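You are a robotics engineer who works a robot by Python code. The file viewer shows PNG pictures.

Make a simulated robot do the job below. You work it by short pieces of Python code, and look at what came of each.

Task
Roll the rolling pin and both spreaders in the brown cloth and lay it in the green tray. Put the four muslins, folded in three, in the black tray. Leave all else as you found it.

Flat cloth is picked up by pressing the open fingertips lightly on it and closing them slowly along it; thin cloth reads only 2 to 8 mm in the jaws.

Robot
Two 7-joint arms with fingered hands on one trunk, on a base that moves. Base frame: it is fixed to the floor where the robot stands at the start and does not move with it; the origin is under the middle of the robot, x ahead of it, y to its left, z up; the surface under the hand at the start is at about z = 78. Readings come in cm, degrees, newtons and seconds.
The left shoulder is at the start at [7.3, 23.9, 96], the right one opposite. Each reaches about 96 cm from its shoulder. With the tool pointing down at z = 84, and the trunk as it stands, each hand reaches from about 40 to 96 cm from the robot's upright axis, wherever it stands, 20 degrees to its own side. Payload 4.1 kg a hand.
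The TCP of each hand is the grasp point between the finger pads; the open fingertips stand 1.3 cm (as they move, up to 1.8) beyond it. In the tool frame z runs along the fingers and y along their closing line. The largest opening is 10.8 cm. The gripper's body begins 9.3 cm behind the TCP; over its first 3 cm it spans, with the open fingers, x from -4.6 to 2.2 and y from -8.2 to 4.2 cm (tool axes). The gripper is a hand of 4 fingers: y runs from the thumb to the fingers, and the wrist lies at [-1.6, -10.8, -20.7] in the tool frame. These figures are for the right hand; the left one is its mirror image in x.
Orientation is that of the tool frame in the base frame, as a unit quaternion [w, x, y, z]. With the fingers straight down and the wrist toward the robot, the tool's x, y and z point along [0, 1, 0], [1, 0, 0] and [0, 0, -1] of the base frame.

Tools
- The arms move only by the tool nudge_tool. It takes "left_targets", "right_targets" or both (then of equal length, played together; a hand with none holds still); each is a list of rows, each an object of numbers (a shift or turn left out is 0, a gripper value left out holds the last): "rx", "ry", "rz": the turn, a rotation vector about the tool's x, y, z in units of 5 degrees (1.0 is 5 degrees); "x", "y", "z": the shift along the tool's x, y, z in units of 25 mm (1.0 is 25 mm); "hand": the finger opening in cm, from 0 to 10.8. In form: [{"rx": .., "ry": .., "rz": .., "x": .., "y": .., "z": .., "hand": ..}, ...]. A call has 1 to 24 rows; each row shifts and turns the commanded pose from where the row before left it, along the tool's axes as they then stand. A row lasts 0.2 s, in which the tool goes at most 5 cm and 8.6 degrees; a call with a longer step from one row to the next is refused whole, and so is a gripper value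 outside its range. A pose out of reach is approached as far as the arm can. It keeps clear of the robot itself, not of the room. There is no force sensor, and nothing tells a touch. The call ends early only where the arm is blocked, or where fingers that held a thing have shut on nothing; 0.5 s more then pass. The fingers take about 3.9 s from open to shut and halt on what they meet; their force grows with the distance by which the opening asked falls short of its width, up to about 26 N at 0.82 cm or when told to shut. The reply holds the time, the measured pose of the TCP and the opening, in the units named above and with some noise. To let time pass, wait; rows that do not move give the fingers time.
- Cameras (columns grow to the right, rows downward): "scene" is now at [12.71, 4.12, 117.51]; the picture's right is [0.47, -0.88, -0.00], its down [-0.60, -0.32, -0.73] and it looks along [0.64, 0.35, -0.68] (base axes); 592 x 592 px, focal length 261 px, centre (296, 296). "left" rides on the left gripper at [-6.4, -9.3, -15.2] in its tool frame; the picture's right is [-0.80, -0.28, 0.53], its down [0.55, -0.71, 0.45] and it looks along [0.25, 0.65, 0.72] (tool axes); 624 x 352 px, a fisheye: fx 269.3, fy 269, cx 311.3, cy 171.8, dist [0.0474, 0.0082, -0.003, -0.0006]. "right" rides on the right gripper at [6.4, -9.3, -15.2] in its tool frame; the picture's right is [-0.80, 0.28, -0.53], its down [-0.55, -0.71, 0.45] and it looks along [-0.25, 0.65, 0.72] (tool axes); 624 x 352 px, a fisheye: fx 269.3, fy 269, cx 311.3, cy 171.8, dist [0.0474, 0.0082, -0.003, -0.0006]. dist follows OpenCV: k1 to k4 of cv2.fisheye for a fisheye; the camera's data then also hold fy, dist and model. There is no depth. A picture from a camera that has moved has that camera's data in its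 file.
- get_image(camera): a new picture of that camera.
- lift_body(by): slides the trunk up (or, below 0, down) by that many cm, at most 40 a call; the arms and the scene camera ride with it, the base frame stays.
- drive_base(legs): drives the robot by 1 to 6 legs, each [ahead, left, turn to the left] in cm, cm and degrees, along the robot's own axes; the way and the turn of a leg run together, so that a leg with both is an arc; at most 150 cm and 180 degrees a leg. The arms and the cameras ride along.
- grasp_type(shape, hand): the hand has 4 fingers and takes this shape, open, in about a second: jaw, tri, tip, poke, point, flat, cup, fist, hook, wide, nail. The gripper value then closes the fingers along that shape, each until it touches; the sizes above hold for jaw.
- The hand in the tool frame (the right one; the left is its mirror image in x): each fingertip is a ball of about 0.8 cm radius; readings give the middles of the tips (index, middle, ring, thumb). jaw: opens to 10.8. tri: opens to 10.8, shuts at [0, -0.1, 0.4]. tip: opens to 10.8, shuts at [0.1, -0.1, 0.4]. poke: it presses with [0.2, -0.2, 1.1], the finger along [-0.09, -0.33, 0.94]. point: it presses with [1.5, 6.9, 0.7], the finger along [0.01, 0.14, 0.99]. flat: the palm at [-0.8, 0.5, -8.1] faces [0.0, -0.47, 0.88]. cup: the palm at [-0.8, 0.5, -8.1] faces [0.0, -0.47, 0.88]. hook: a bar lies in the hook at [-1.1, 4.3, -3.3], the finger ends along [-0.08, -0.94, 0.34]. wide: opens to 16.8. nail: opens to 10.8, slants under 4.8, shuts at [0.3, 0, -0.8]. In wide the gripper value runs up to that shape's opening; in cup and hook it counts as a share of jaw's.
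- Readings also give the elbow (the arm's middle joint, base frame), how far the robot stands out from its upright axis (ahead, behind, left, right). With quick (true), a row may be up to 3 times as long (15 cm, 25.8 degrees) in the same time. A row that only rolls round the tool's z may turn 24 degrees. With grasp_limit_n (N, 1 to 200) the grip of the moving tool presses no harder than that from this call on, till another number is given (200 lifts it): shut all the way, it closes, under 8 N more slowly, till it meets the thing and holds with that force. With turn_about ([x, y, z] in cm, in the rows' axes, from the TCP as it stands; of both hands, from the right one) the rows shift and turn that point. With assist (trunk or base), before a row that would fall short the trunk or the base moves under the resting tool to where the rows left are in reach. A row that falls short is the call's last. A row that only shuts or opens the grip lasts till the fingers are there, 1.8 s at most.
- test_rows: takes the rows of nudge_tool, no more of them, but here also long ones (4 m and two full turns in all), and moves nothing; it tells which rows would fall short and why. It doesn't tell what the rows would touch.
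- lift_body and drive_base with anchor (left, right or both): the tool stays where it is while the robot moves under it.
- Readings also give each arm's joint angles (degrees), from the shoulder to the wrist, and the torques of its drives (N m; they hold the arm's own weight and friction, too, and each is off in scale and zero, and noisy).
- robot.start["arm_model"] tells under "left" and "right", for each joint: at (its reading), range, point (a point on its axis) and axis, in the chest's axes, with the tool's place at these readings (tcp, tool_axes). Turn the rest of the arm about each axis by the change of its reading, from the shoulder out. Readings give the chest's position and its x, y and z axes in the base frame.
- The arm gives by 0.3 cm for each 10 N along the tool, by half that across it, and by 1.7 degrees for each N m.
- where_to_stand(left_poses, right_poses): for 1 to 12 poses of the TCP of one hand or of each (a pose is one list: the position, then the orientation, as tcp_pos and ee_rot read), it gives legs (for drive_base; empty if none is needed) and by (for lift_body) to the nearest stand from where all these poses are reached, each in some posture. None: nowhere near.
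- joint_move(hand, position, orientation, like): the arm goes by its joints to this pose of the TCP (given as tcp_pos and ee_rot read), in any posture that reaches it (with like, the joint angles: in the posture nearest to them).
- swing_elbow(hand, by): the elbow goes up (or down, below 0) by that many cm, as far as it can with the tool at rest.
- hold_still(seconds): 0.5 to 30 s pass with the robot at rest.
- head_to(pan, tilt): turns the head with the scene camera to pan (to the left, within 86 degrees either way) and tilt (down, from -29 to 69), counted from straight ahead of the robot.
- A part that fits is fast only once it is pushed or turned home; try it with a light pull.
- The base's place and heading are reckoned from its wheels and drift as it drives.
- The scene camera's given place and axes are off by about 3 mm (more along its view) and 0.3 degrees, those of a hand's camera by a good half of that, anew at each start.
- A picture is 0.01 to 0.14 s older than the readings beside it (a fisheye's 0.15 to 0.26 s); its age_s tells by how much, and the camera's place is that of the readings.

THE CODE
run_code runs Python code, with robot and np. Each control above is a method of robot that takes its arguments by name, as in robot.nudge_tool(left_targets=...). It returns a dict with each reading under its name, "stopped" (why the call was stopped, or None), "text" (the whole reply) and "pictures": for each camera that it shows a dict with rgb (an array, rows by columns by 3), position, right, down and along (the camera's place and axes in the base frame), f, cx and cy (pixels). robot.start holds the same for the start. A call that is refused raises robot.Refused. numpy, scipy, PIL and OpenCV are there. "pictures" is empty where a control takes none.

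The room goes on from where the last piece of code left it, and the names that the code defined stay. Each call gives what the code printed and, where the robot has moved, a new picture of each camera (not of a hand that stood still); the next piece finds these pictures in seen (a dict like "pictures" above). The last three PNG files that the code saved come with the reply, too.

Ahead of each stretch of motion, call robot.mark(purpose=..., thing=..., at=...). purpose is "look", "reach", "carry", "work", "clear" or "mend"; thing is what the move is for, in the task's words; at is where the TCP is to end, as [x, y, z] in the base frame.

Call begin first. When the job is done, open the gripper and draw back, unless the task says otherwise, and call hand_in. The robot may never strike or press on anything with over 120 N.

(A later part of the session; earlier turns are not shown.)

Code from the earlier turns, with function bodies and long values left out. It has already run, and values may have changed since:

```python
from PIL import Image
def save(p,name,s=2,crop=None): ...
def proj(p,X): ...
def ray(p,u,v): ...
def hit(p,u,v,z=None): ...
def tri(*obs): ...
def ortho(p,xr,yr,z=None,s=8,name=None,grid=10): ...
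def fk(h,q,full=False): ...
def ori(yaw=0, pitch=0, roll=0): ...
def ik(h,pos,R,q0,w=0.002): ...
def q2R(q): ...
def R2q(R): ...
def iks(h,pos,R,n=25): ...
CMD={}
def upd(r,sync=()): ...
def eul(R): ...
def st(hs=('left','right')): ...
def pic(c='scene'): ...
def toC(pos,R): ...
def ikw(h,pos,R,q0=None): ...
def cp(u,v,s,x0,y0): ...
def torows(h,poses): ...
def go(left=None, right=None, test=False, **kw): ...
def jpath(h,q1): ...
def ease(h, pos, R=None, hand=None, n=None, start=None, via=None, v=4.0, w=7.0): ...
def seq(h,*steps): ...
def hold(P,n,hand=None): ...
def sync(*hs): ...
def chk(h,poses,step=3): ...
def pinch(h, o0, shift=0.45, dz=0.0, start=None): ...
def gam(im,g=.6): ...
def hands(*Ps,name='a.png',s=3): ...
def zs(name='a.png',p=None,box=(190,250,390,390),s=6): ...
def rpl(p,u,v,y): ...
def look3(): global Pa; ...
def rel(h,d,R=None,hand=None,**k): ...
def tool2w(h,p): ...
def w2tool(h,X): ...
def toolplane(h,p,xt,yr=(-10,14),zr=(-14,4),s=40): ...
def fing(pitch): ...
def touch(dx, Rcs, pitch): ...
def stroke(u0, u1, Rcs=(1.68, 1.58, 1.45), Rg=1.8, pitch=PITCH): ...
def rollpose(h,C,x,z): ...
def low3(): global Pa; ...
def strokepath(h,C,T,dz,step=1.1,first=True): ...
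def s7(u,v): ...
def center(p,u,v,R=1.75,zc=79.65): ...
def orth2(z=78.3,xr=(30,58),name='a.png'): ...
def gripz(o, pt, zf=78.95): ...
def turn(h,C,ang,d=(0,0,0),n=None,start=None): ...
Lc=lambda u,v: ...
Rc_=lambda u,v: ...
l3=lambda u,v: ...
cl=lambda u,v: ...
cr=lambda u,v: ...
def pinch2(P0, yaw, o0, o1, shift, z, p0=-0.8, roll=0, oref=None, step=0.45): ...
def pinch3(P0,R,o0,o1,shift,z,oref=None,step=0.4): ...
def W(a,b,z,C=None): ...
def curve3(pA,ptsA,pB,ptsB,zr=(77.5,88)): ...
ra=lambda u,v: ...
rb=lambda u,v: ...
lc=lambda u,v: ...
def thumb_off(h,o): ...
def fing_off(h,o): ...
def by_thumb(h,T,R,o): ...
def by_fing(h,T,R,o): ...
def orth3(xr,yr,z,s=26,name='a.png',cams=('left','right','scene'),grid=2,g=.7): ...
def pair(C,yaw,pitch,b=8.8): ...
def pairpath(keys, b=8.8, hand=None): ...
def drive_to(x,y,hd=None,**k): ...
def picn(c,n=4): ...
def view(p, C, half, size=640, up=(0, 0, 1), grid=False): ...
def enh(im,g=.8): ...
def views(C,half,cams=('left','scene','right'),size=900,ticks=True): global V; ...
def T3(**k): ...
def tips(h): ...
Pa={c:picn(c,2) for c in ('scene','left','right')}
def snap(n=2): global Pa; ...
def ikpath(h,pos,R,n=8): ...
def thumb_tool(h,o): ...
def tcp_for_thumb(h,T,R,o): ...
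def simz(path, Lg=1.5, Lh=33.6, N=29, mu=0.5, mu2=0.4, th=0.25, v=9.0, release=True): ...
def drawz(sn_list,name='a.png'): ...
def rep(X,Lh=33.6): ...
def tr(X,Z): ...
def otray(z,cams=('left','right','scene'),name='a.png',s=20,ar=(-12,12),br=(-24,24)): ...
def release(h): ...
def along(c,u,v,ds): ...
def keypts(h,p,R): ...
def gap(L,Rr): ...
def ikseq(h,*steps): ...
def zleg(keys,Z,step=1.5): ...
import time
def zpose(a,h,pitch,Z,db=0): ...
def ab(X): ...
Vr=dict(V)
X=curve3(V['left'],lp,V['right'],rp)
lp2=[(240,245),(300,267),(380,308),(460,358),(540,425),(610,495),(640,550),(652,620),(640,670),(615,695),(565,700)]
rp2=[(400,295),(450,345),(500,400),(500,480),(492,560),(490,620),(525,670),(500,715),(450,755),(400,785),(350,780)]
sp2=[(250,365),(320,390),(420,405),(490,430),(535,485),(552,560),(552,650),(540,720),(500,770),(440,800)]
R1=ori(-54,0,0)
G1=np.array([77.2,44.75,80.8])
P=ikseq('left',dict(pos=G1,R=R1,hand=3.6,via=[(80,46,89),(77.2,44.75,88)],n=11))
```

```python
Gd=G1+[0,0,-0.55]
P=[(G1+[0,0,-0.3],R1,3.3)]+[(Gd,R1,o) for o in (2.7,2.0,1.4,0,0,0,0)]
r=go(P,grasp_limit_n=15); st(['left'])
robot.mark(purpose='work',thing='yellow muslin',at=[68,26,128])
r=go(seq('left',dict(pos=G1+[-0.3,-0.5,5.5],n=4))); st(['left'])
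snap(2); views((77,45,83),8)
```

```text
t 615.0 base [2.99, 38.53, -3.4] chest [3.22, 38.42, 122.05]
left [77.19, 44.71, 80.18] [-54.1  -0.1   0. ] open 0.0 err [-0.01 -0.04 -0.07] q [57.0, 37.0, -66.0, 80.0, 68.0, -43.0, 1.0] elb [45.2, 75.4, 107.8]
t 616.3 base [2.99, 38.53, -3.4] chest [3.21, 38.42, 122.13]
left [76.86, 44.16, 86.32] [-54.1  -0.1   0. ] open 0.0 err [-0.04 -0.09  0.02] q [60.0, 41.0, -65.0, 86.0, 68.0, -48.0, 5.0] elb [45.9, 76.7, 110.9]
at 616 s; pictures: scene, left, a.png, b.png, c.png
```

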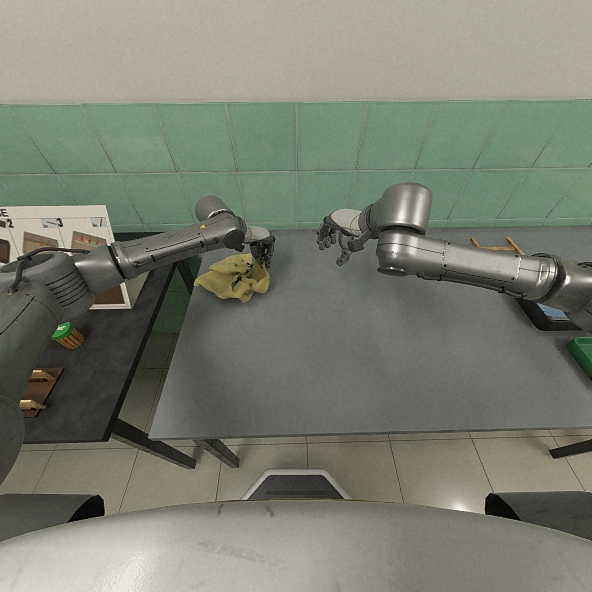

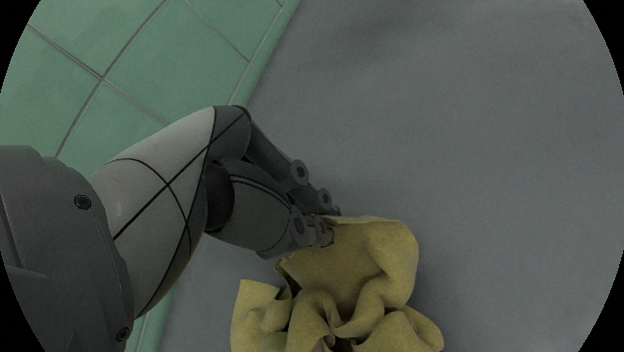

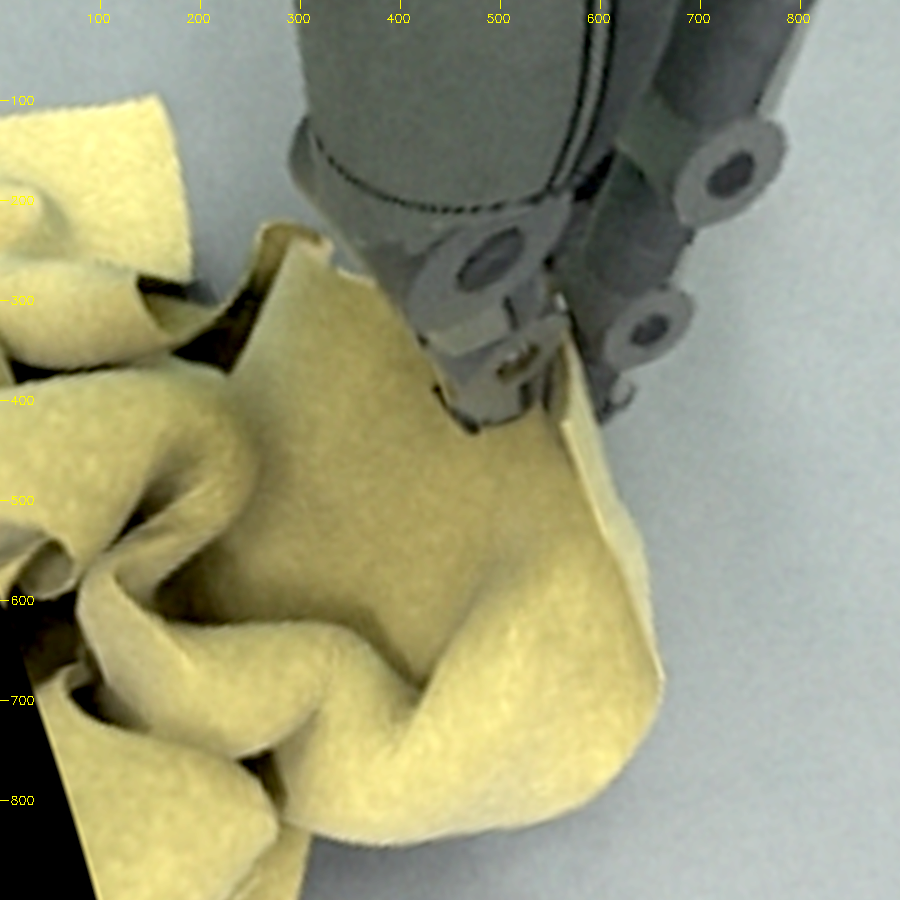

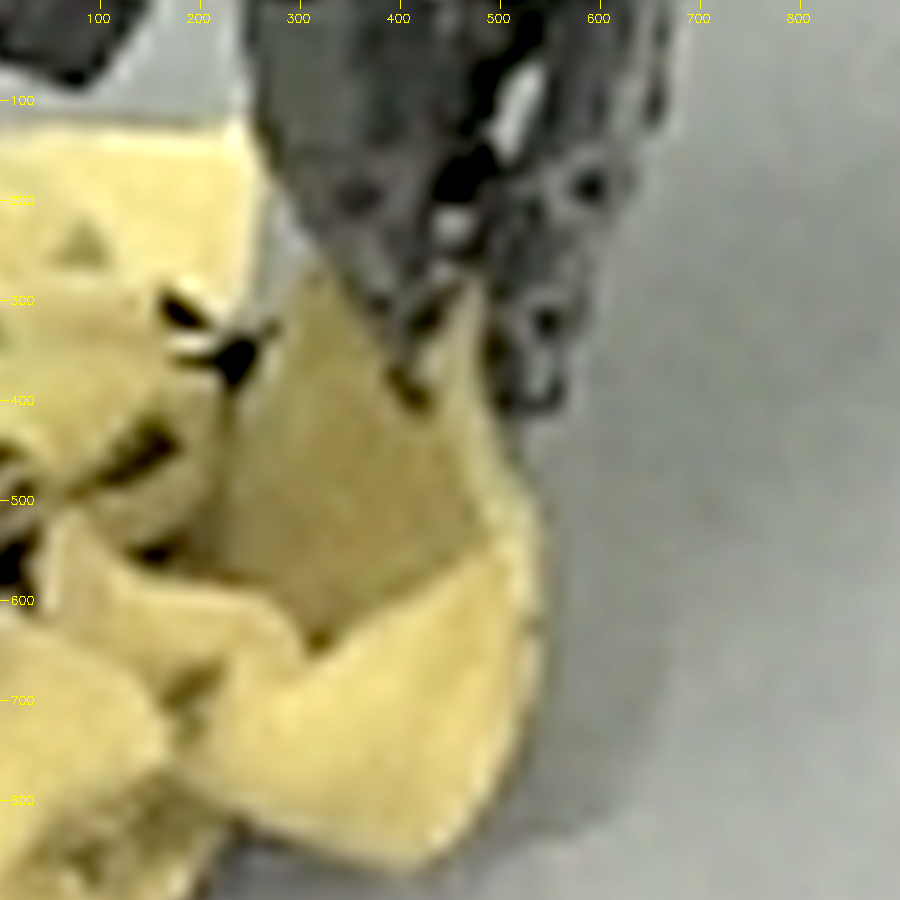

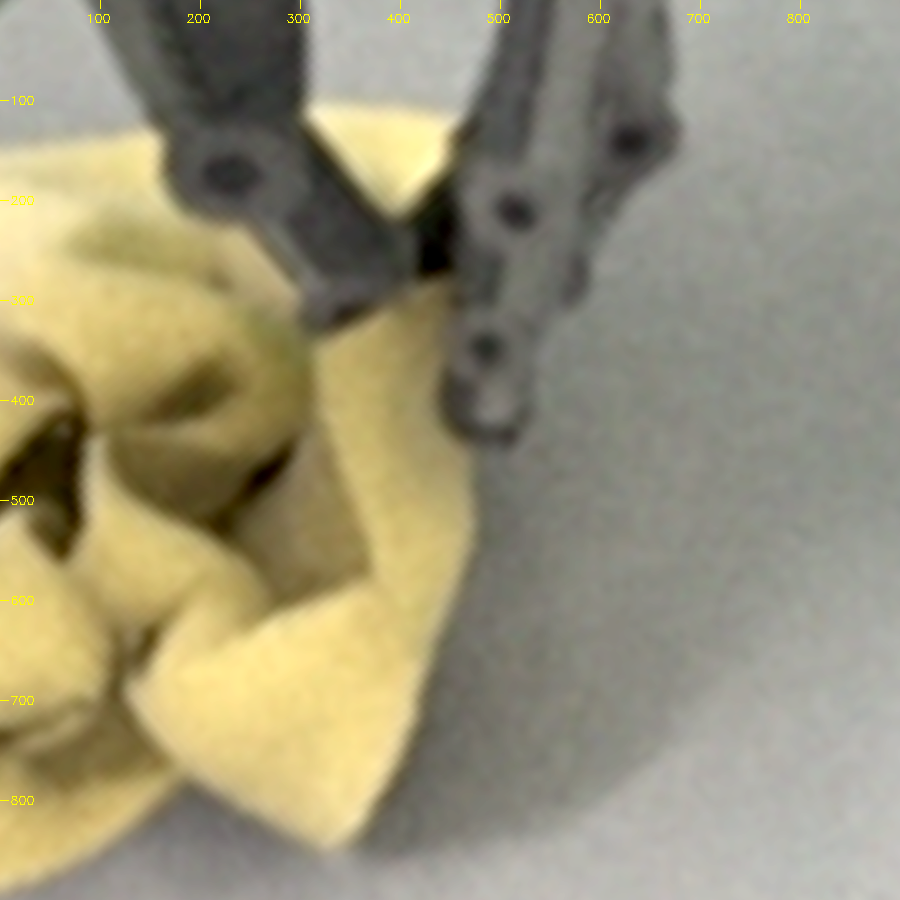

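```python
L=seq('left',dict(pos=np.array([68,28,128.]),R=ori(-20,10,0),via=[(76,43,104),(72,36,122)],n=22))
Rr=seq('right',dict(pos=np.array([63,5,99.]),R=ori(-8,0,60),hand=3.2,n=14))
print(gap(L,Rr)); chk('left',L,5); chk('right',Rr,4)
r=go(L,Rr); st(); time.sleep(2.6); snap(3); views((68,28,103),27)
```

```text
[22. 23. 24. 25. 26. 27. 29. 30. 31. 33. 34. 35. 37. 37. 37. 37. 37. 37.
 37. 37. 37. 37.]
left [77. 44. 90.] [61.0, 42.0, -64.0, 89.0, 66.0, -50.0, 11.0] 0.0 [ 46.  77. 112.]
left [ 76.  42. 101.] [67.0, 45.0, -60.0, 100.0, 61.0, -59.0, 28.0] 0.0 [ 47.  78. 116.]
left [ 74.  39. 111.] [75.0, 45.0, -57.0, 106.0, 59.0, -70.0, 44.0] 0.0 [ 48.  76. 121.]
left [ 71.  34. 121.] [85.0, 41.0, -55.0, 107.0, 59.0, -82.0, 57.0] 0.0 [ 50.  72. 127.]
left [ 68.  28. 128.] [96.0, 34.0, -55.0, 103.0, 59.0, -91.0, 69.0] 0.0 [ 51.  65. 132.]
right [ 64.  24. 100.] [51.0, 57.0, -56.0, 125.0, 42.0, -58.0, 56.0] 0.0 [ 34. -14. 112.]
right [ 64.  17. 100.] [40.0, 66.0, -46.0, 124.0, 51.0, -43.0, 60.0] 0.0 [ 27. -19. 112.]
right [63. 11. 99.] [30.0, 74.0, -40.0, 120.0, 67.0, -27.0, 62.0] 0.0 [ 21. -22. 114.]
right [63.  5. 99.] [20.0, 75.0, -29.0, 114.0, 93.0, -22.0, 50.0] 0.0 [ 17. -22. 113.]
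t 621.9 base [2.99, 38.53, -3.4] chest [3.13, 38.23, 122.16]
left [67.97, 27.77, 127.88] [-20.3   9.8   0.3] open 0.0 err [-0.03 -0.23 -0.12] q [95.0, 33.0, -55.0, 104.0, 59.0, -92.0, 68.0] elb [50.6, 65.2, 131.9]
right [62.95, 5.03, 99.01] [-8.1 -0.1 60. ] open 3.29 err [-0.05  0.03  0.01] q [24.0, 79.0, -37.0, 115.0, 96.0, -16.0, 49.0] elb [17.5, -22.7, 116.0]
at 626 s; pictures: scene, right, left, a.png, b.png, c.png
```

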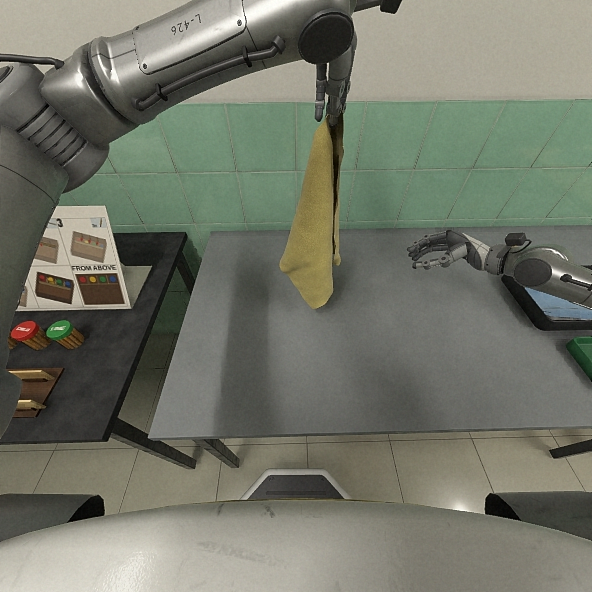

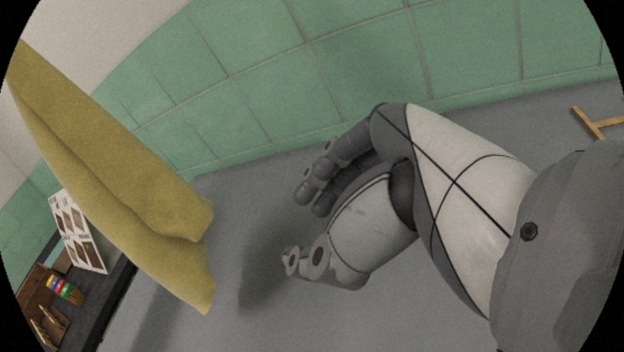

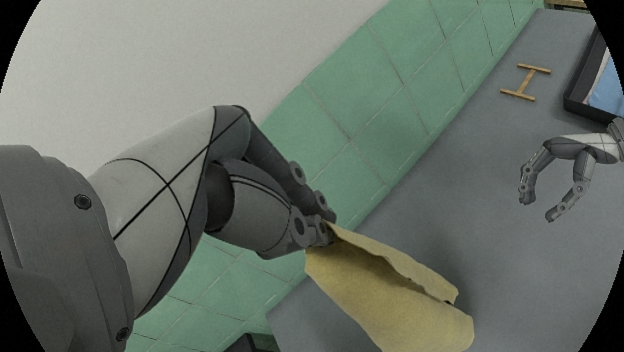

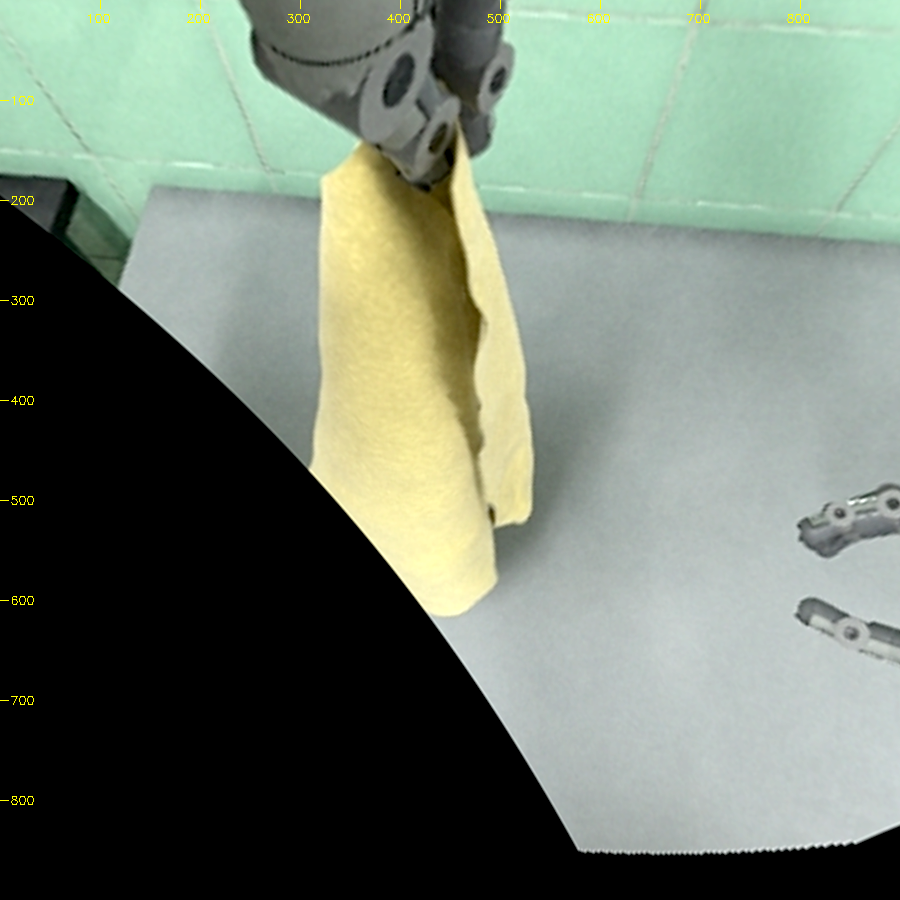

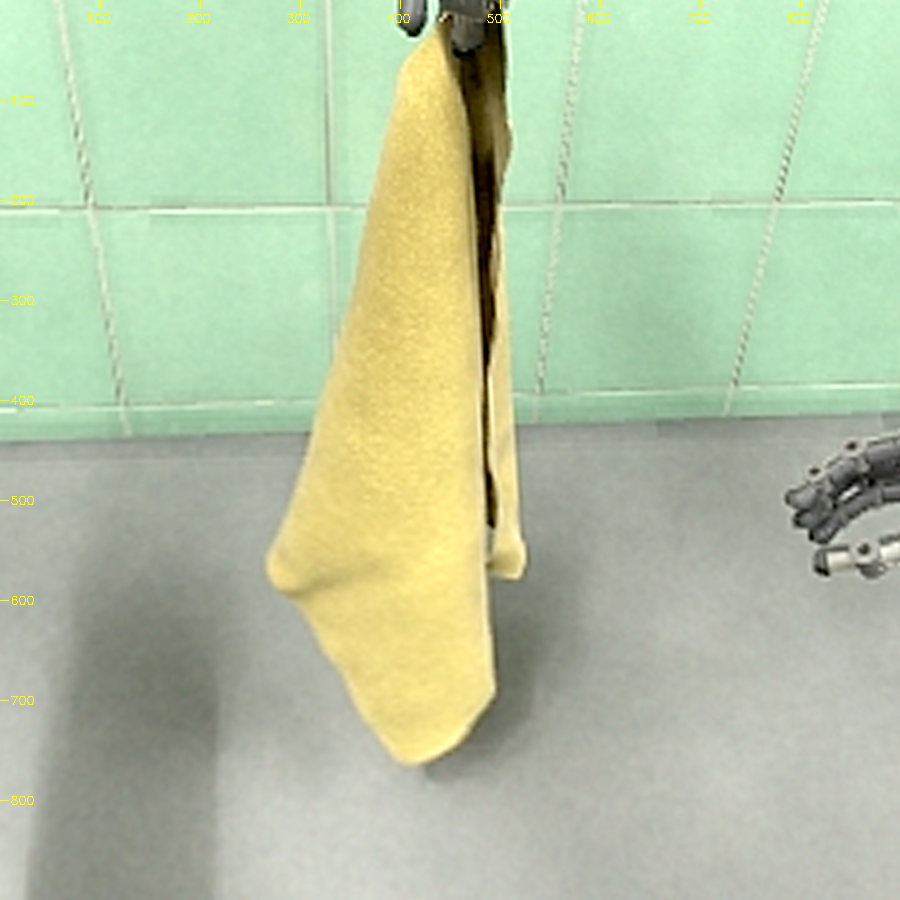

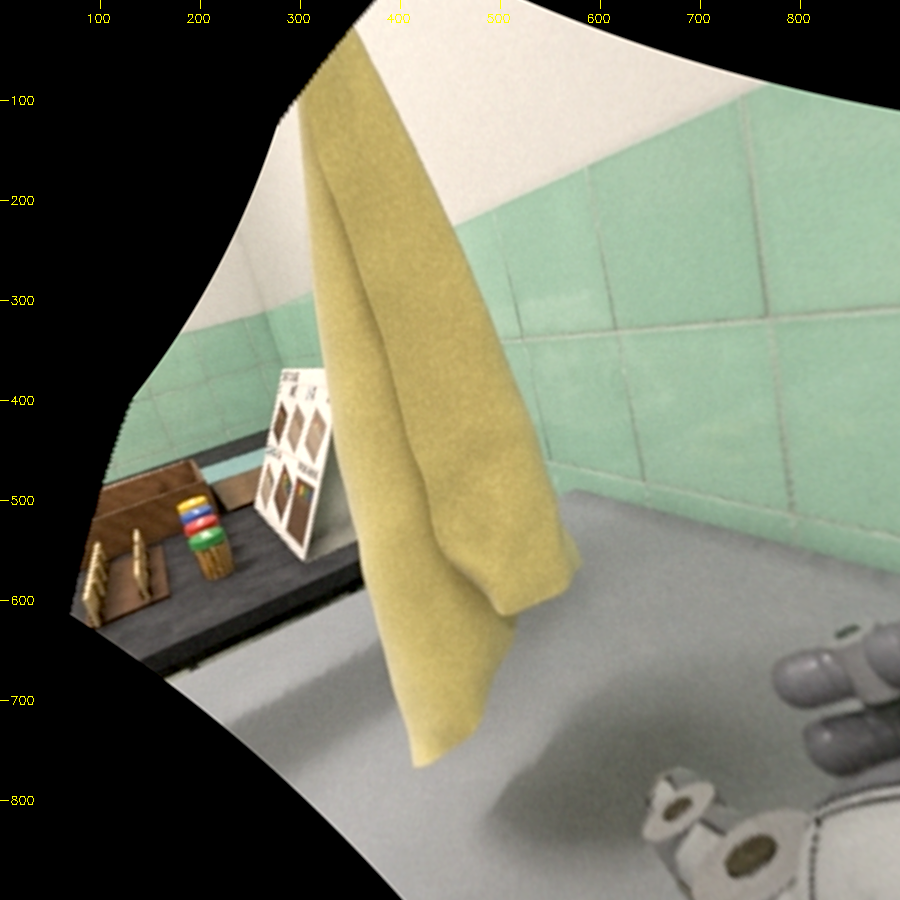

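```python
snap(5); views((68,25,96),9)
```

```text
at 626 s; pictures: a.png, b.png, c.png
```

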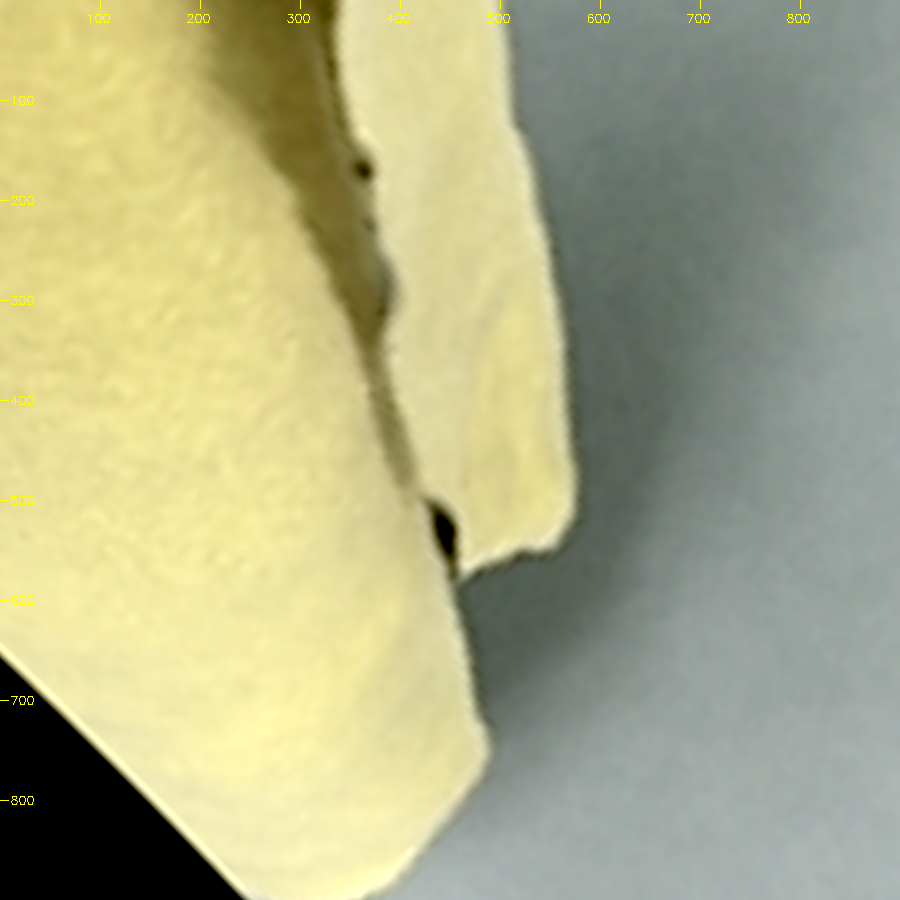

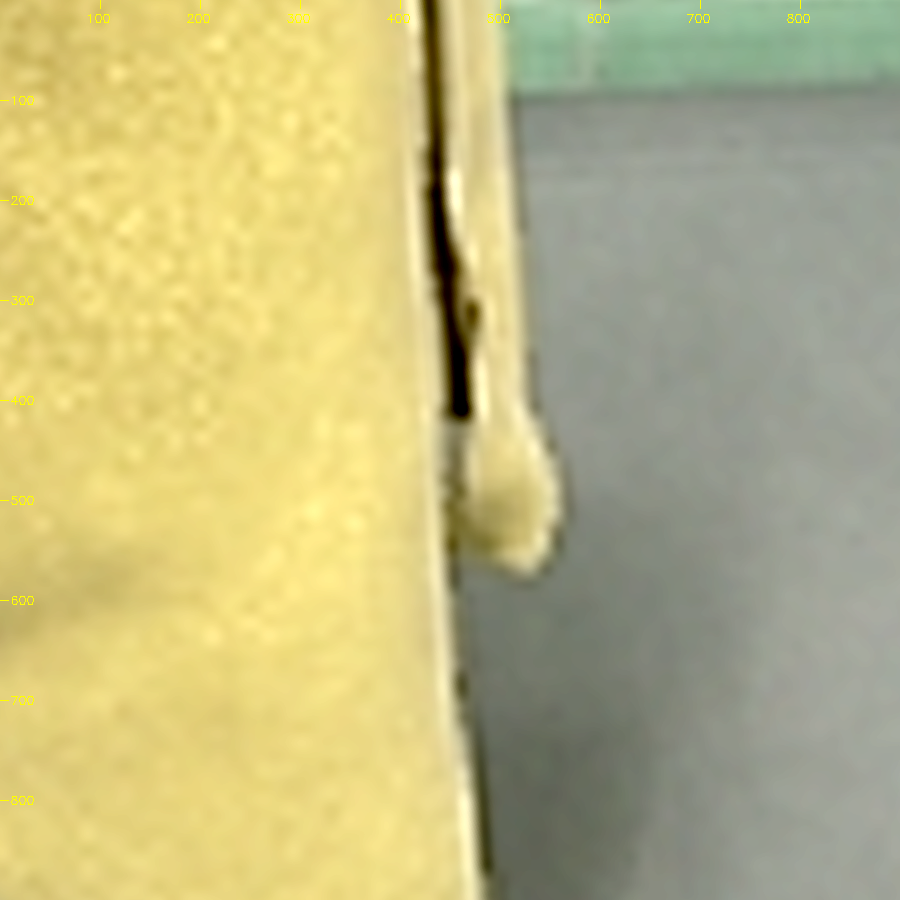

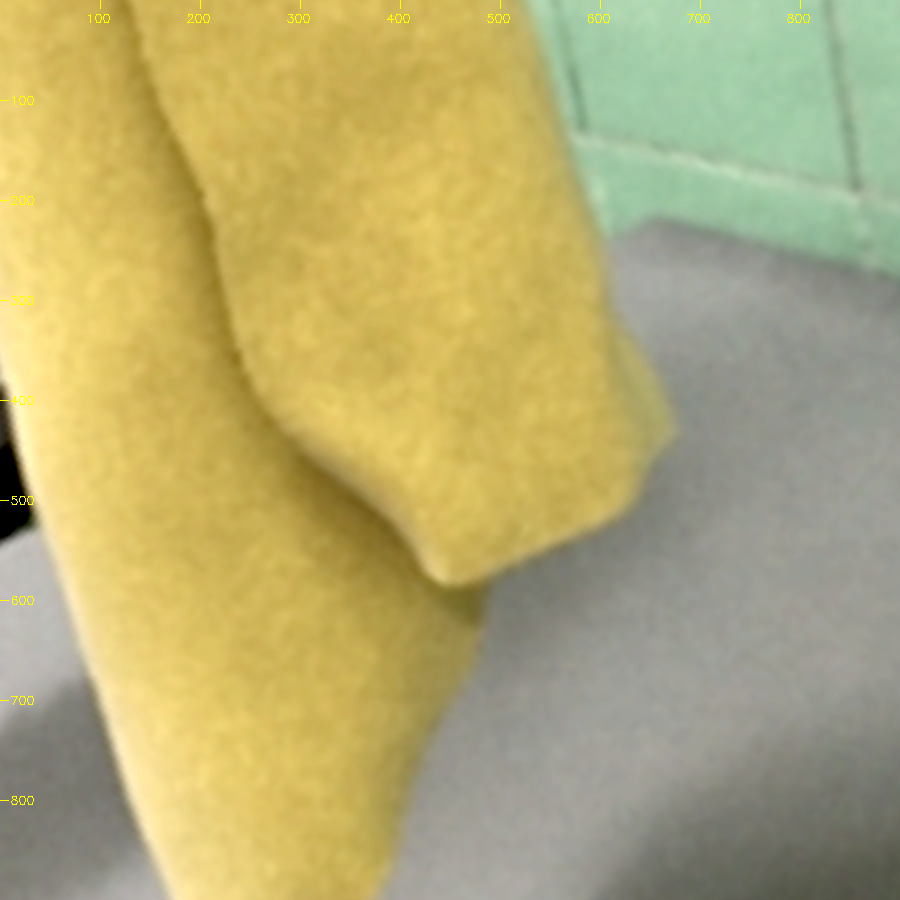

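```python
rp=[(135,0),(160,110),(205,200),(222,280),(245,365),(275,415),(330,455),(395,510),(445,585),(520,558),(625,508),(677,428)]
lp=[(335,20),(350,130),(375,200),(397,290),(387,350),(400,420),(420,493),(445,503),(458,540),(460,577),(520,550),(560,548),(577,500),(565,350),(525,140)]
sp=[(440,0),(446,180),(466,260),(480,310),(474,400),(468,460),(468,530),(490,560),(530,575),(555,530),(560,480),(530,400),(520,200)]
print(curve3(V['right'],rp,V['left'],lp,zr=(88,110))); print(curve3(V['right'],rp,V['scene'],sp,zr=(88,110)))
print(T3(r=(445,585),s=(528,574),l=(555,548)))
lob=curve3(V['scene'],[(405,0),(415,200),(430,400),(445,600),(470,800)],V['left'],[(200,80),(290,195),(350,320),(400,470),(440,540),(470,650),(490,760)],zr=(84,112)); print(lob)
ims=[gam(view(Pa[c],(67,25.5,95.5),4,600)['rgb'],1.0) for c in ('left','scene','right')]
Image.fromarray(np.hstack([enh(i) for i in ims])).save('a.png')
```

```text
[[ 63.81  23.37 106.75   0.9 ]
 [ 63.68  23.47 104.97   0.68]
 [ 64.63  25.06 102.77   2.17]
 [ 64.45  25.02 101.3    1.34]
 [ 64.37  25.01  99.63   9.09]
 [ 64.61  24.96  98.48   9.97]
 [ 65.41  24.91  97.22   0.26]
 [ 66.42  24.93  95.44   0.63]
 [ 67.    24.88  93.34   0.65]
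 [ 69.45  25.87  92.3    1.68]
 [ 72.52  26.04  91.88   1.11]
 [ 71.97  22.79  95.12   1.77]]
[[ 65.14  26.48 106.12  15.57]
 [ 64.67  25.82 104.34   8.04]
 [ 64.49  24.74 102.88   3.73]
 [ 64.22  24.47 101.51   6.03]
 [ 64.07  24.3   99.94   1.55]
 [ 64.79  25.4   98.27   1.16]
 [ 65.51  25.11  97.11   3.34]
 [ 65.63  23.33  96.38   0.71]
 [ 66.27  23.46  94.29   0.54]
 [ 67.65  22.78  94.39   1.31]
 [ 70.13  22.53  94.29   1.09]
 [ 72.46  23.43  94.7    2.39]]
(array([66.25, 23.29, 94.24]), [0.14, 0.37, 0.43])
[[ 66.75  26.69 107.73   1.12]
 [ 66.72  26.3  103.33   1.94]
 [ 66.49  25.82  98.67   0.57]
 [ 66.73  25.17  93.07   1.41]
 [ 65.61  24.58  88.27   0.69]]
at 626 s; pictures: a.png
```

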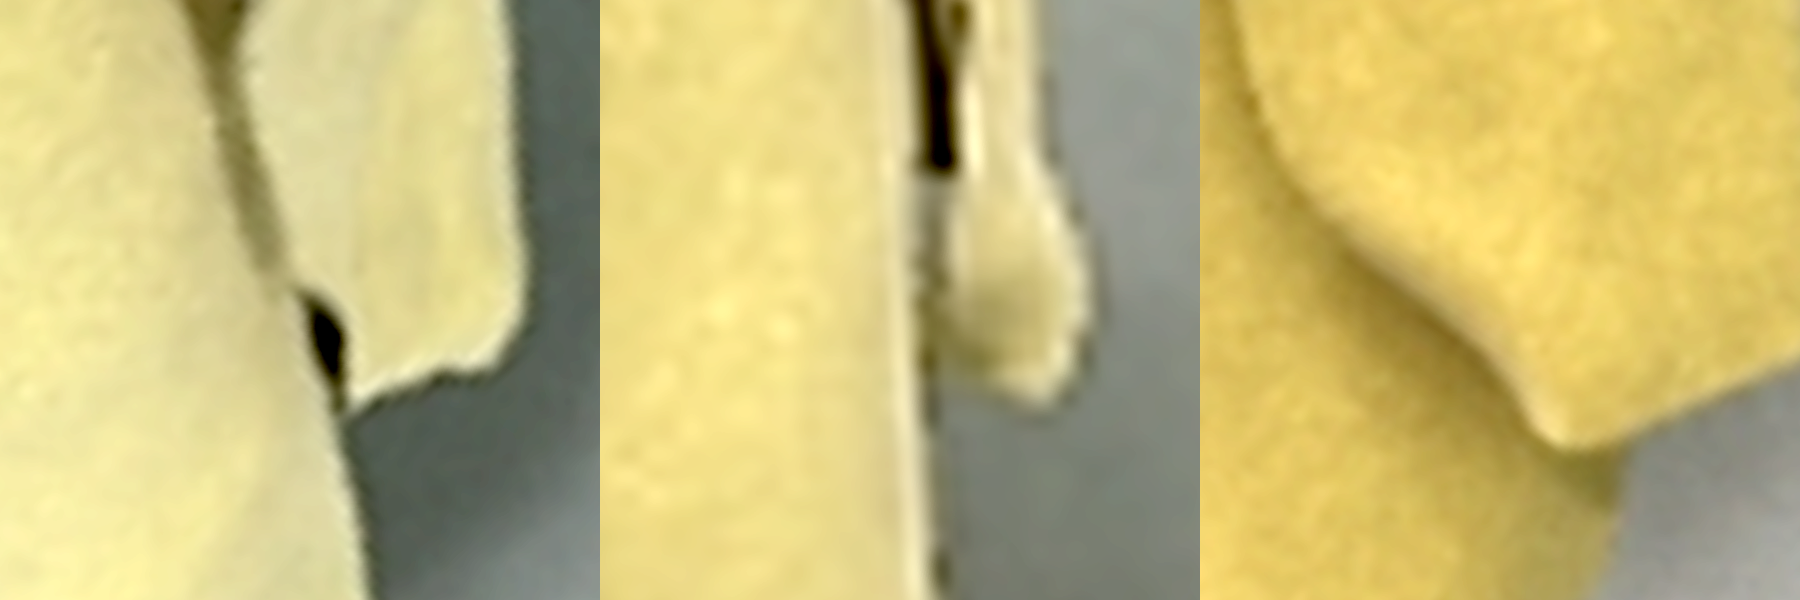

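```python
for pos in ([64,28,128.5],[63,34,128.5]):
    for yw,pt in ((-100,5),(-110,0)):
        L=seq('left',dict(pos=np.array(pos,float),R=ori(yw,pt,0),n=15)); print(pos,yw,pt); chk('left',L,7)
```

```text
[64, 28, 128.5] -100 5
left [ 68.  28. 128.] [94.0, 34.0, -54.0, 104.0, 60.0, -90.0, 66.0] 0.0 [ 51.  65. 132.]
left [ 66.  28. 128.] [88.0, 34.0, -41.0, 98.0, 81.0, -80.0, 22.0] 0.0 [ 51.  67. 128.]
left [ 64.  28. 128.] [89.0, 26.0, -30.0, 81.0, 102.0, -93.0, -19.0] 0.0 [ 51.  62. 128.]
[64, 28, 128.5] -110 0
left [ 68.  28. 128.] [94.0, 34.0, -54.0, 104.0, 60.0, -90.0, 65.0] 0.0 [ 51.  65. 132.]
left [ 66.  28. 128.] [89.0, 32.0, -40.0, 95.0, 84.0, -83.0, 14.0] 0.0 [ 51.  66. 129.]
left [ 64.  28. 128.] [93.0, 23.0, -30.0, 73.0, 104.0, -101.0, -30.0] 0.0 [ 51.  59. 130.]
[63, 34, 128.5] -100 5
left [ 68.  28. 128.] [94.0, 34.0, -54.0, 104.0, 60.0, -90.0, 66.0] 0.0 [ 51.  66. 132.]
left [ 65.  31. 128.] [86.0, 38.0, -39.0, 102.0, 83.0, -81.0, 21.0] 0.0 [ 50.  70. 128.]
left [ 63.  34. 128.] [85.0, 33.0, -27.0, 88.0, 105.0, -95.0, -18.0] 0.0 [ 51.  68. 126.]
[63, 34, 128.5] -110 0
left [ 68.  28. 128.] [94.0, 34.0, -54.0, 104.0, 60.0, -90.0, 65.0] 0.0 [ 51.  66. 132.]
left [ 65.  31. 128.] [87.0, 36.0, -38.0, 99.0, 86.0, -84.0, 14.0] 0.0 [ 51.  69. 128.]
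left [ 63.  34. 128.] [88.0, 30.0, -28.0, 81.0, 108.0, -103.0, -27.0] 0.0 [ 51.  65. 128.]
at 626 s; pictures: none, as the robot has not moved
```

```python
L=seq('left',dict(pos=np.array([64,28,128.5]),R=ori(-104,5,0),n=15))
robot.mark(purpose='work',thing='yellow muslin',at=[64,28,128.5])
r=go(L); st(); time.sleep(2.6); snap(4); views((64,28,97),17)
```

```text
t 629.9 base [2.99, 38.53, -3.4] chest [3.16, 38.24, 122.16]
left [64.02, 27.89, 128.43] [-1.04e+02  4.70e+00 -1.00e-01] open 0.0 err [ 0.02 -0.11 -0.07] q [92.0, 29.0, -36.0, 79.0, 108.0, -90.0, -24.0] elb [51.0, 63.4, 130.0]
right [62.97, 5.05, 99.05] [-8.1 -0.1 60. ] open 3.29 err [-0.03  0.05  0.05] q [24.0, 79.0, -37.0, 115.0, 96.0, -16.0, 49.0] elb [17.5, -22.7, 116.0]
at 631 s; pictures: scene, left, a.png, b.png, c.png
```

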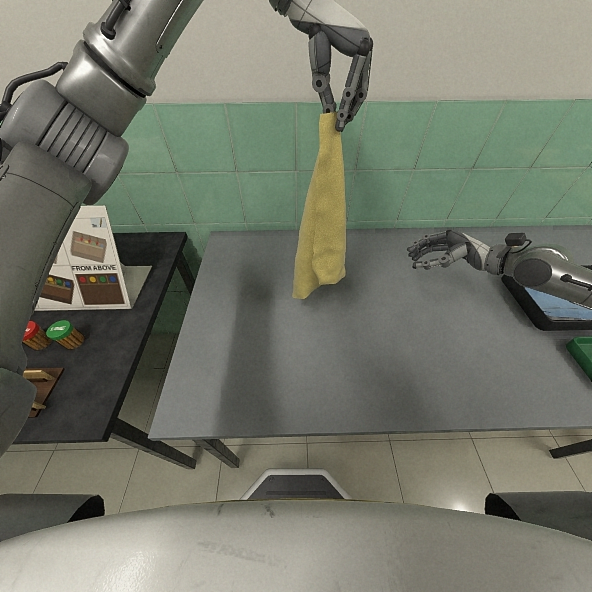

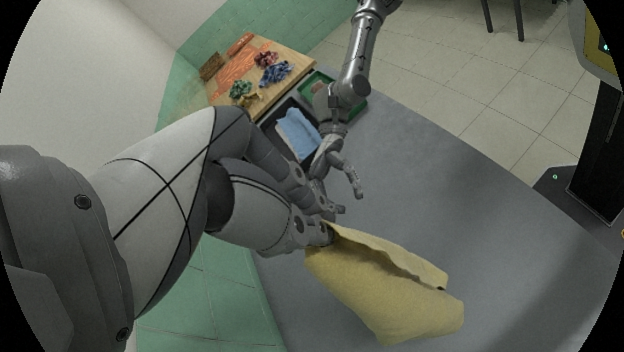

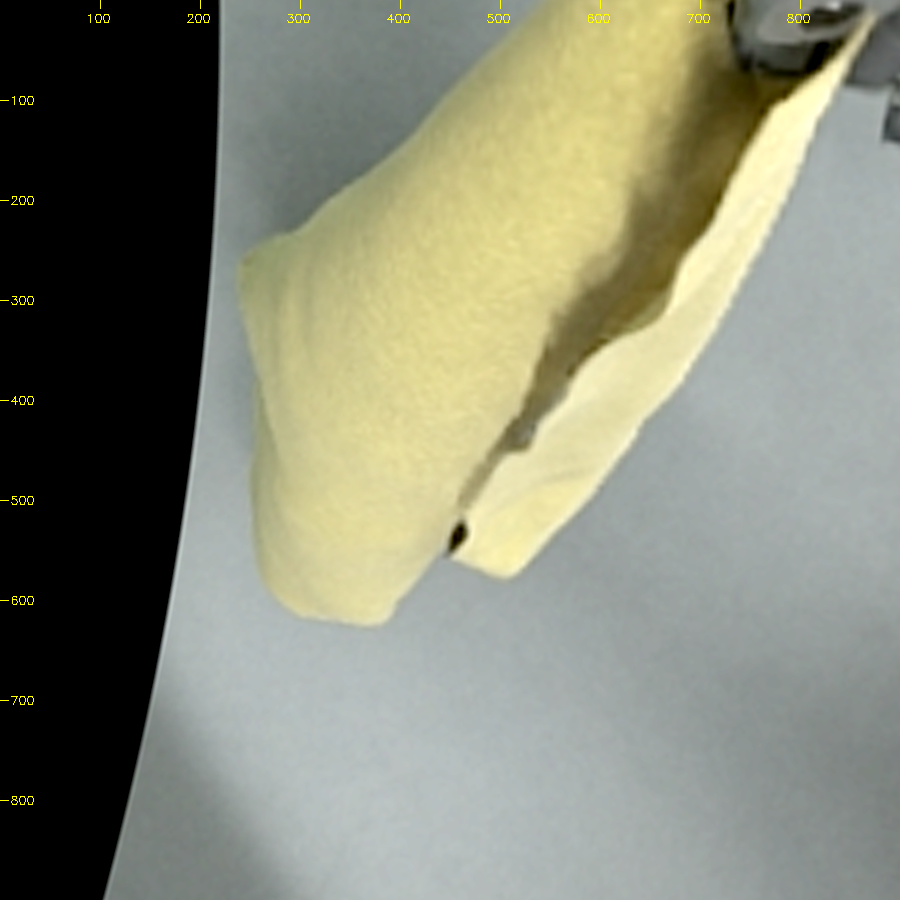

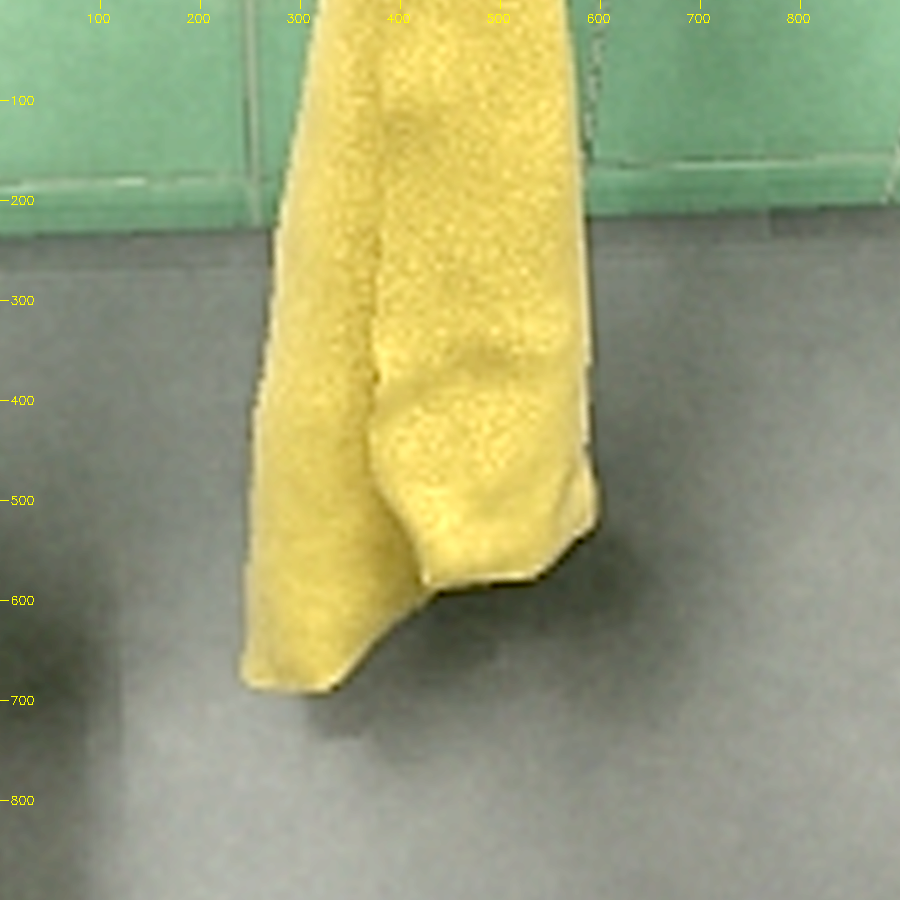

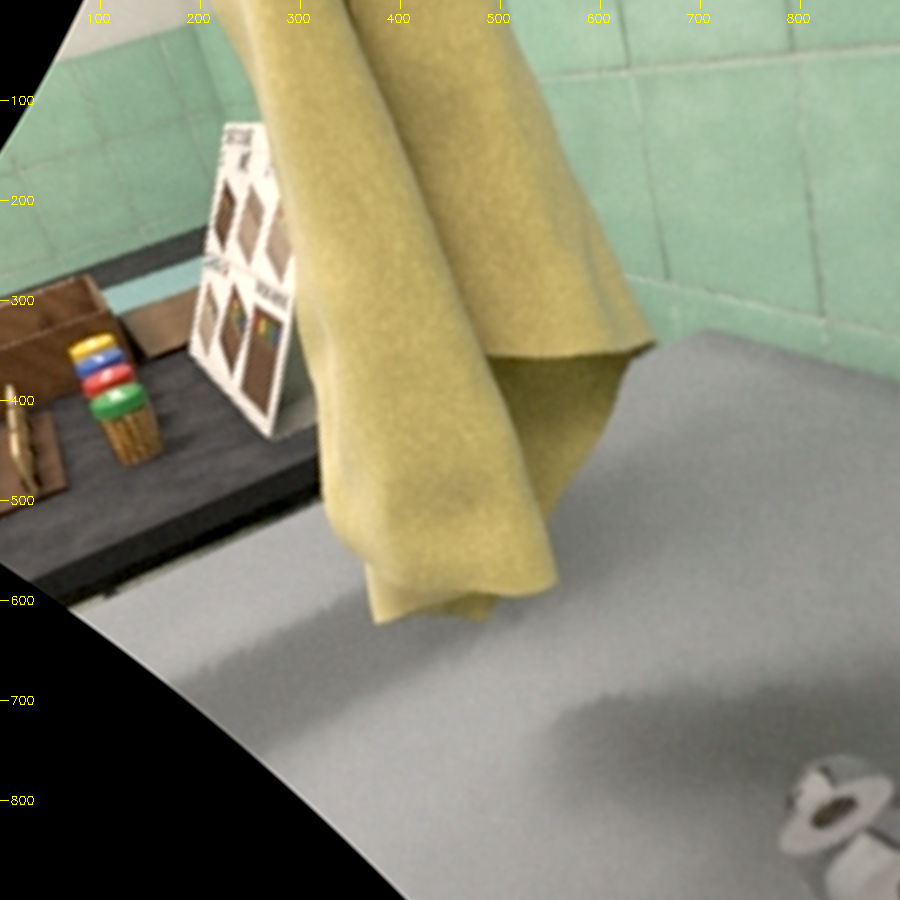

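```python
L=seq('left',dict(pos=np.array([64,28,128.5]),R=ori(-108,55,0),n=10)); chk('left',L,3)
r=go(L); st(['left']); time.sleep(2.6); snap(4); views((64,27,100),20)
```

```text
left [ 64.  28. 128.] [91.0, 29.0, -35.0, 79.0, 109.0, -89.0, -25.0] 0.0 [ 51.  64. 129.]
left [ 64.  28. 128.] [82.0, 30.0, -27.0, 82.0, 113.0, -81.0, -29.0] 0.0 [ 51.  66. 124.]
left [ 64.  28. 128.] [73.0, 28.0, -19.0, 84.0, 118.0, -74.0, -34.0] 0.0 [ 51.  67. 118.]
left [ 64.  28. 128.] [66.0, 24.0, -13.0, 85.0, 122.0, -70.0, -40.0] 0.0 [ 50.  66. 113.]
t 633.4 base [2.99, 38.53, -3.4] chest [3.16, 38.27, 122.17]
left [63.97, 27.9, 128.44] [-1.082e+02  5.470e+01  1.000e-01] open 0.0 err [-0.03 -0.1  -0.06] q [67.0, 24.0, -14.0, 85.0, 123.0, -69.0, -40.0] elb [49.5, 67.0, 112.9]
at 638 s; pictures: scene, left, a.png, b.png, c.png
```

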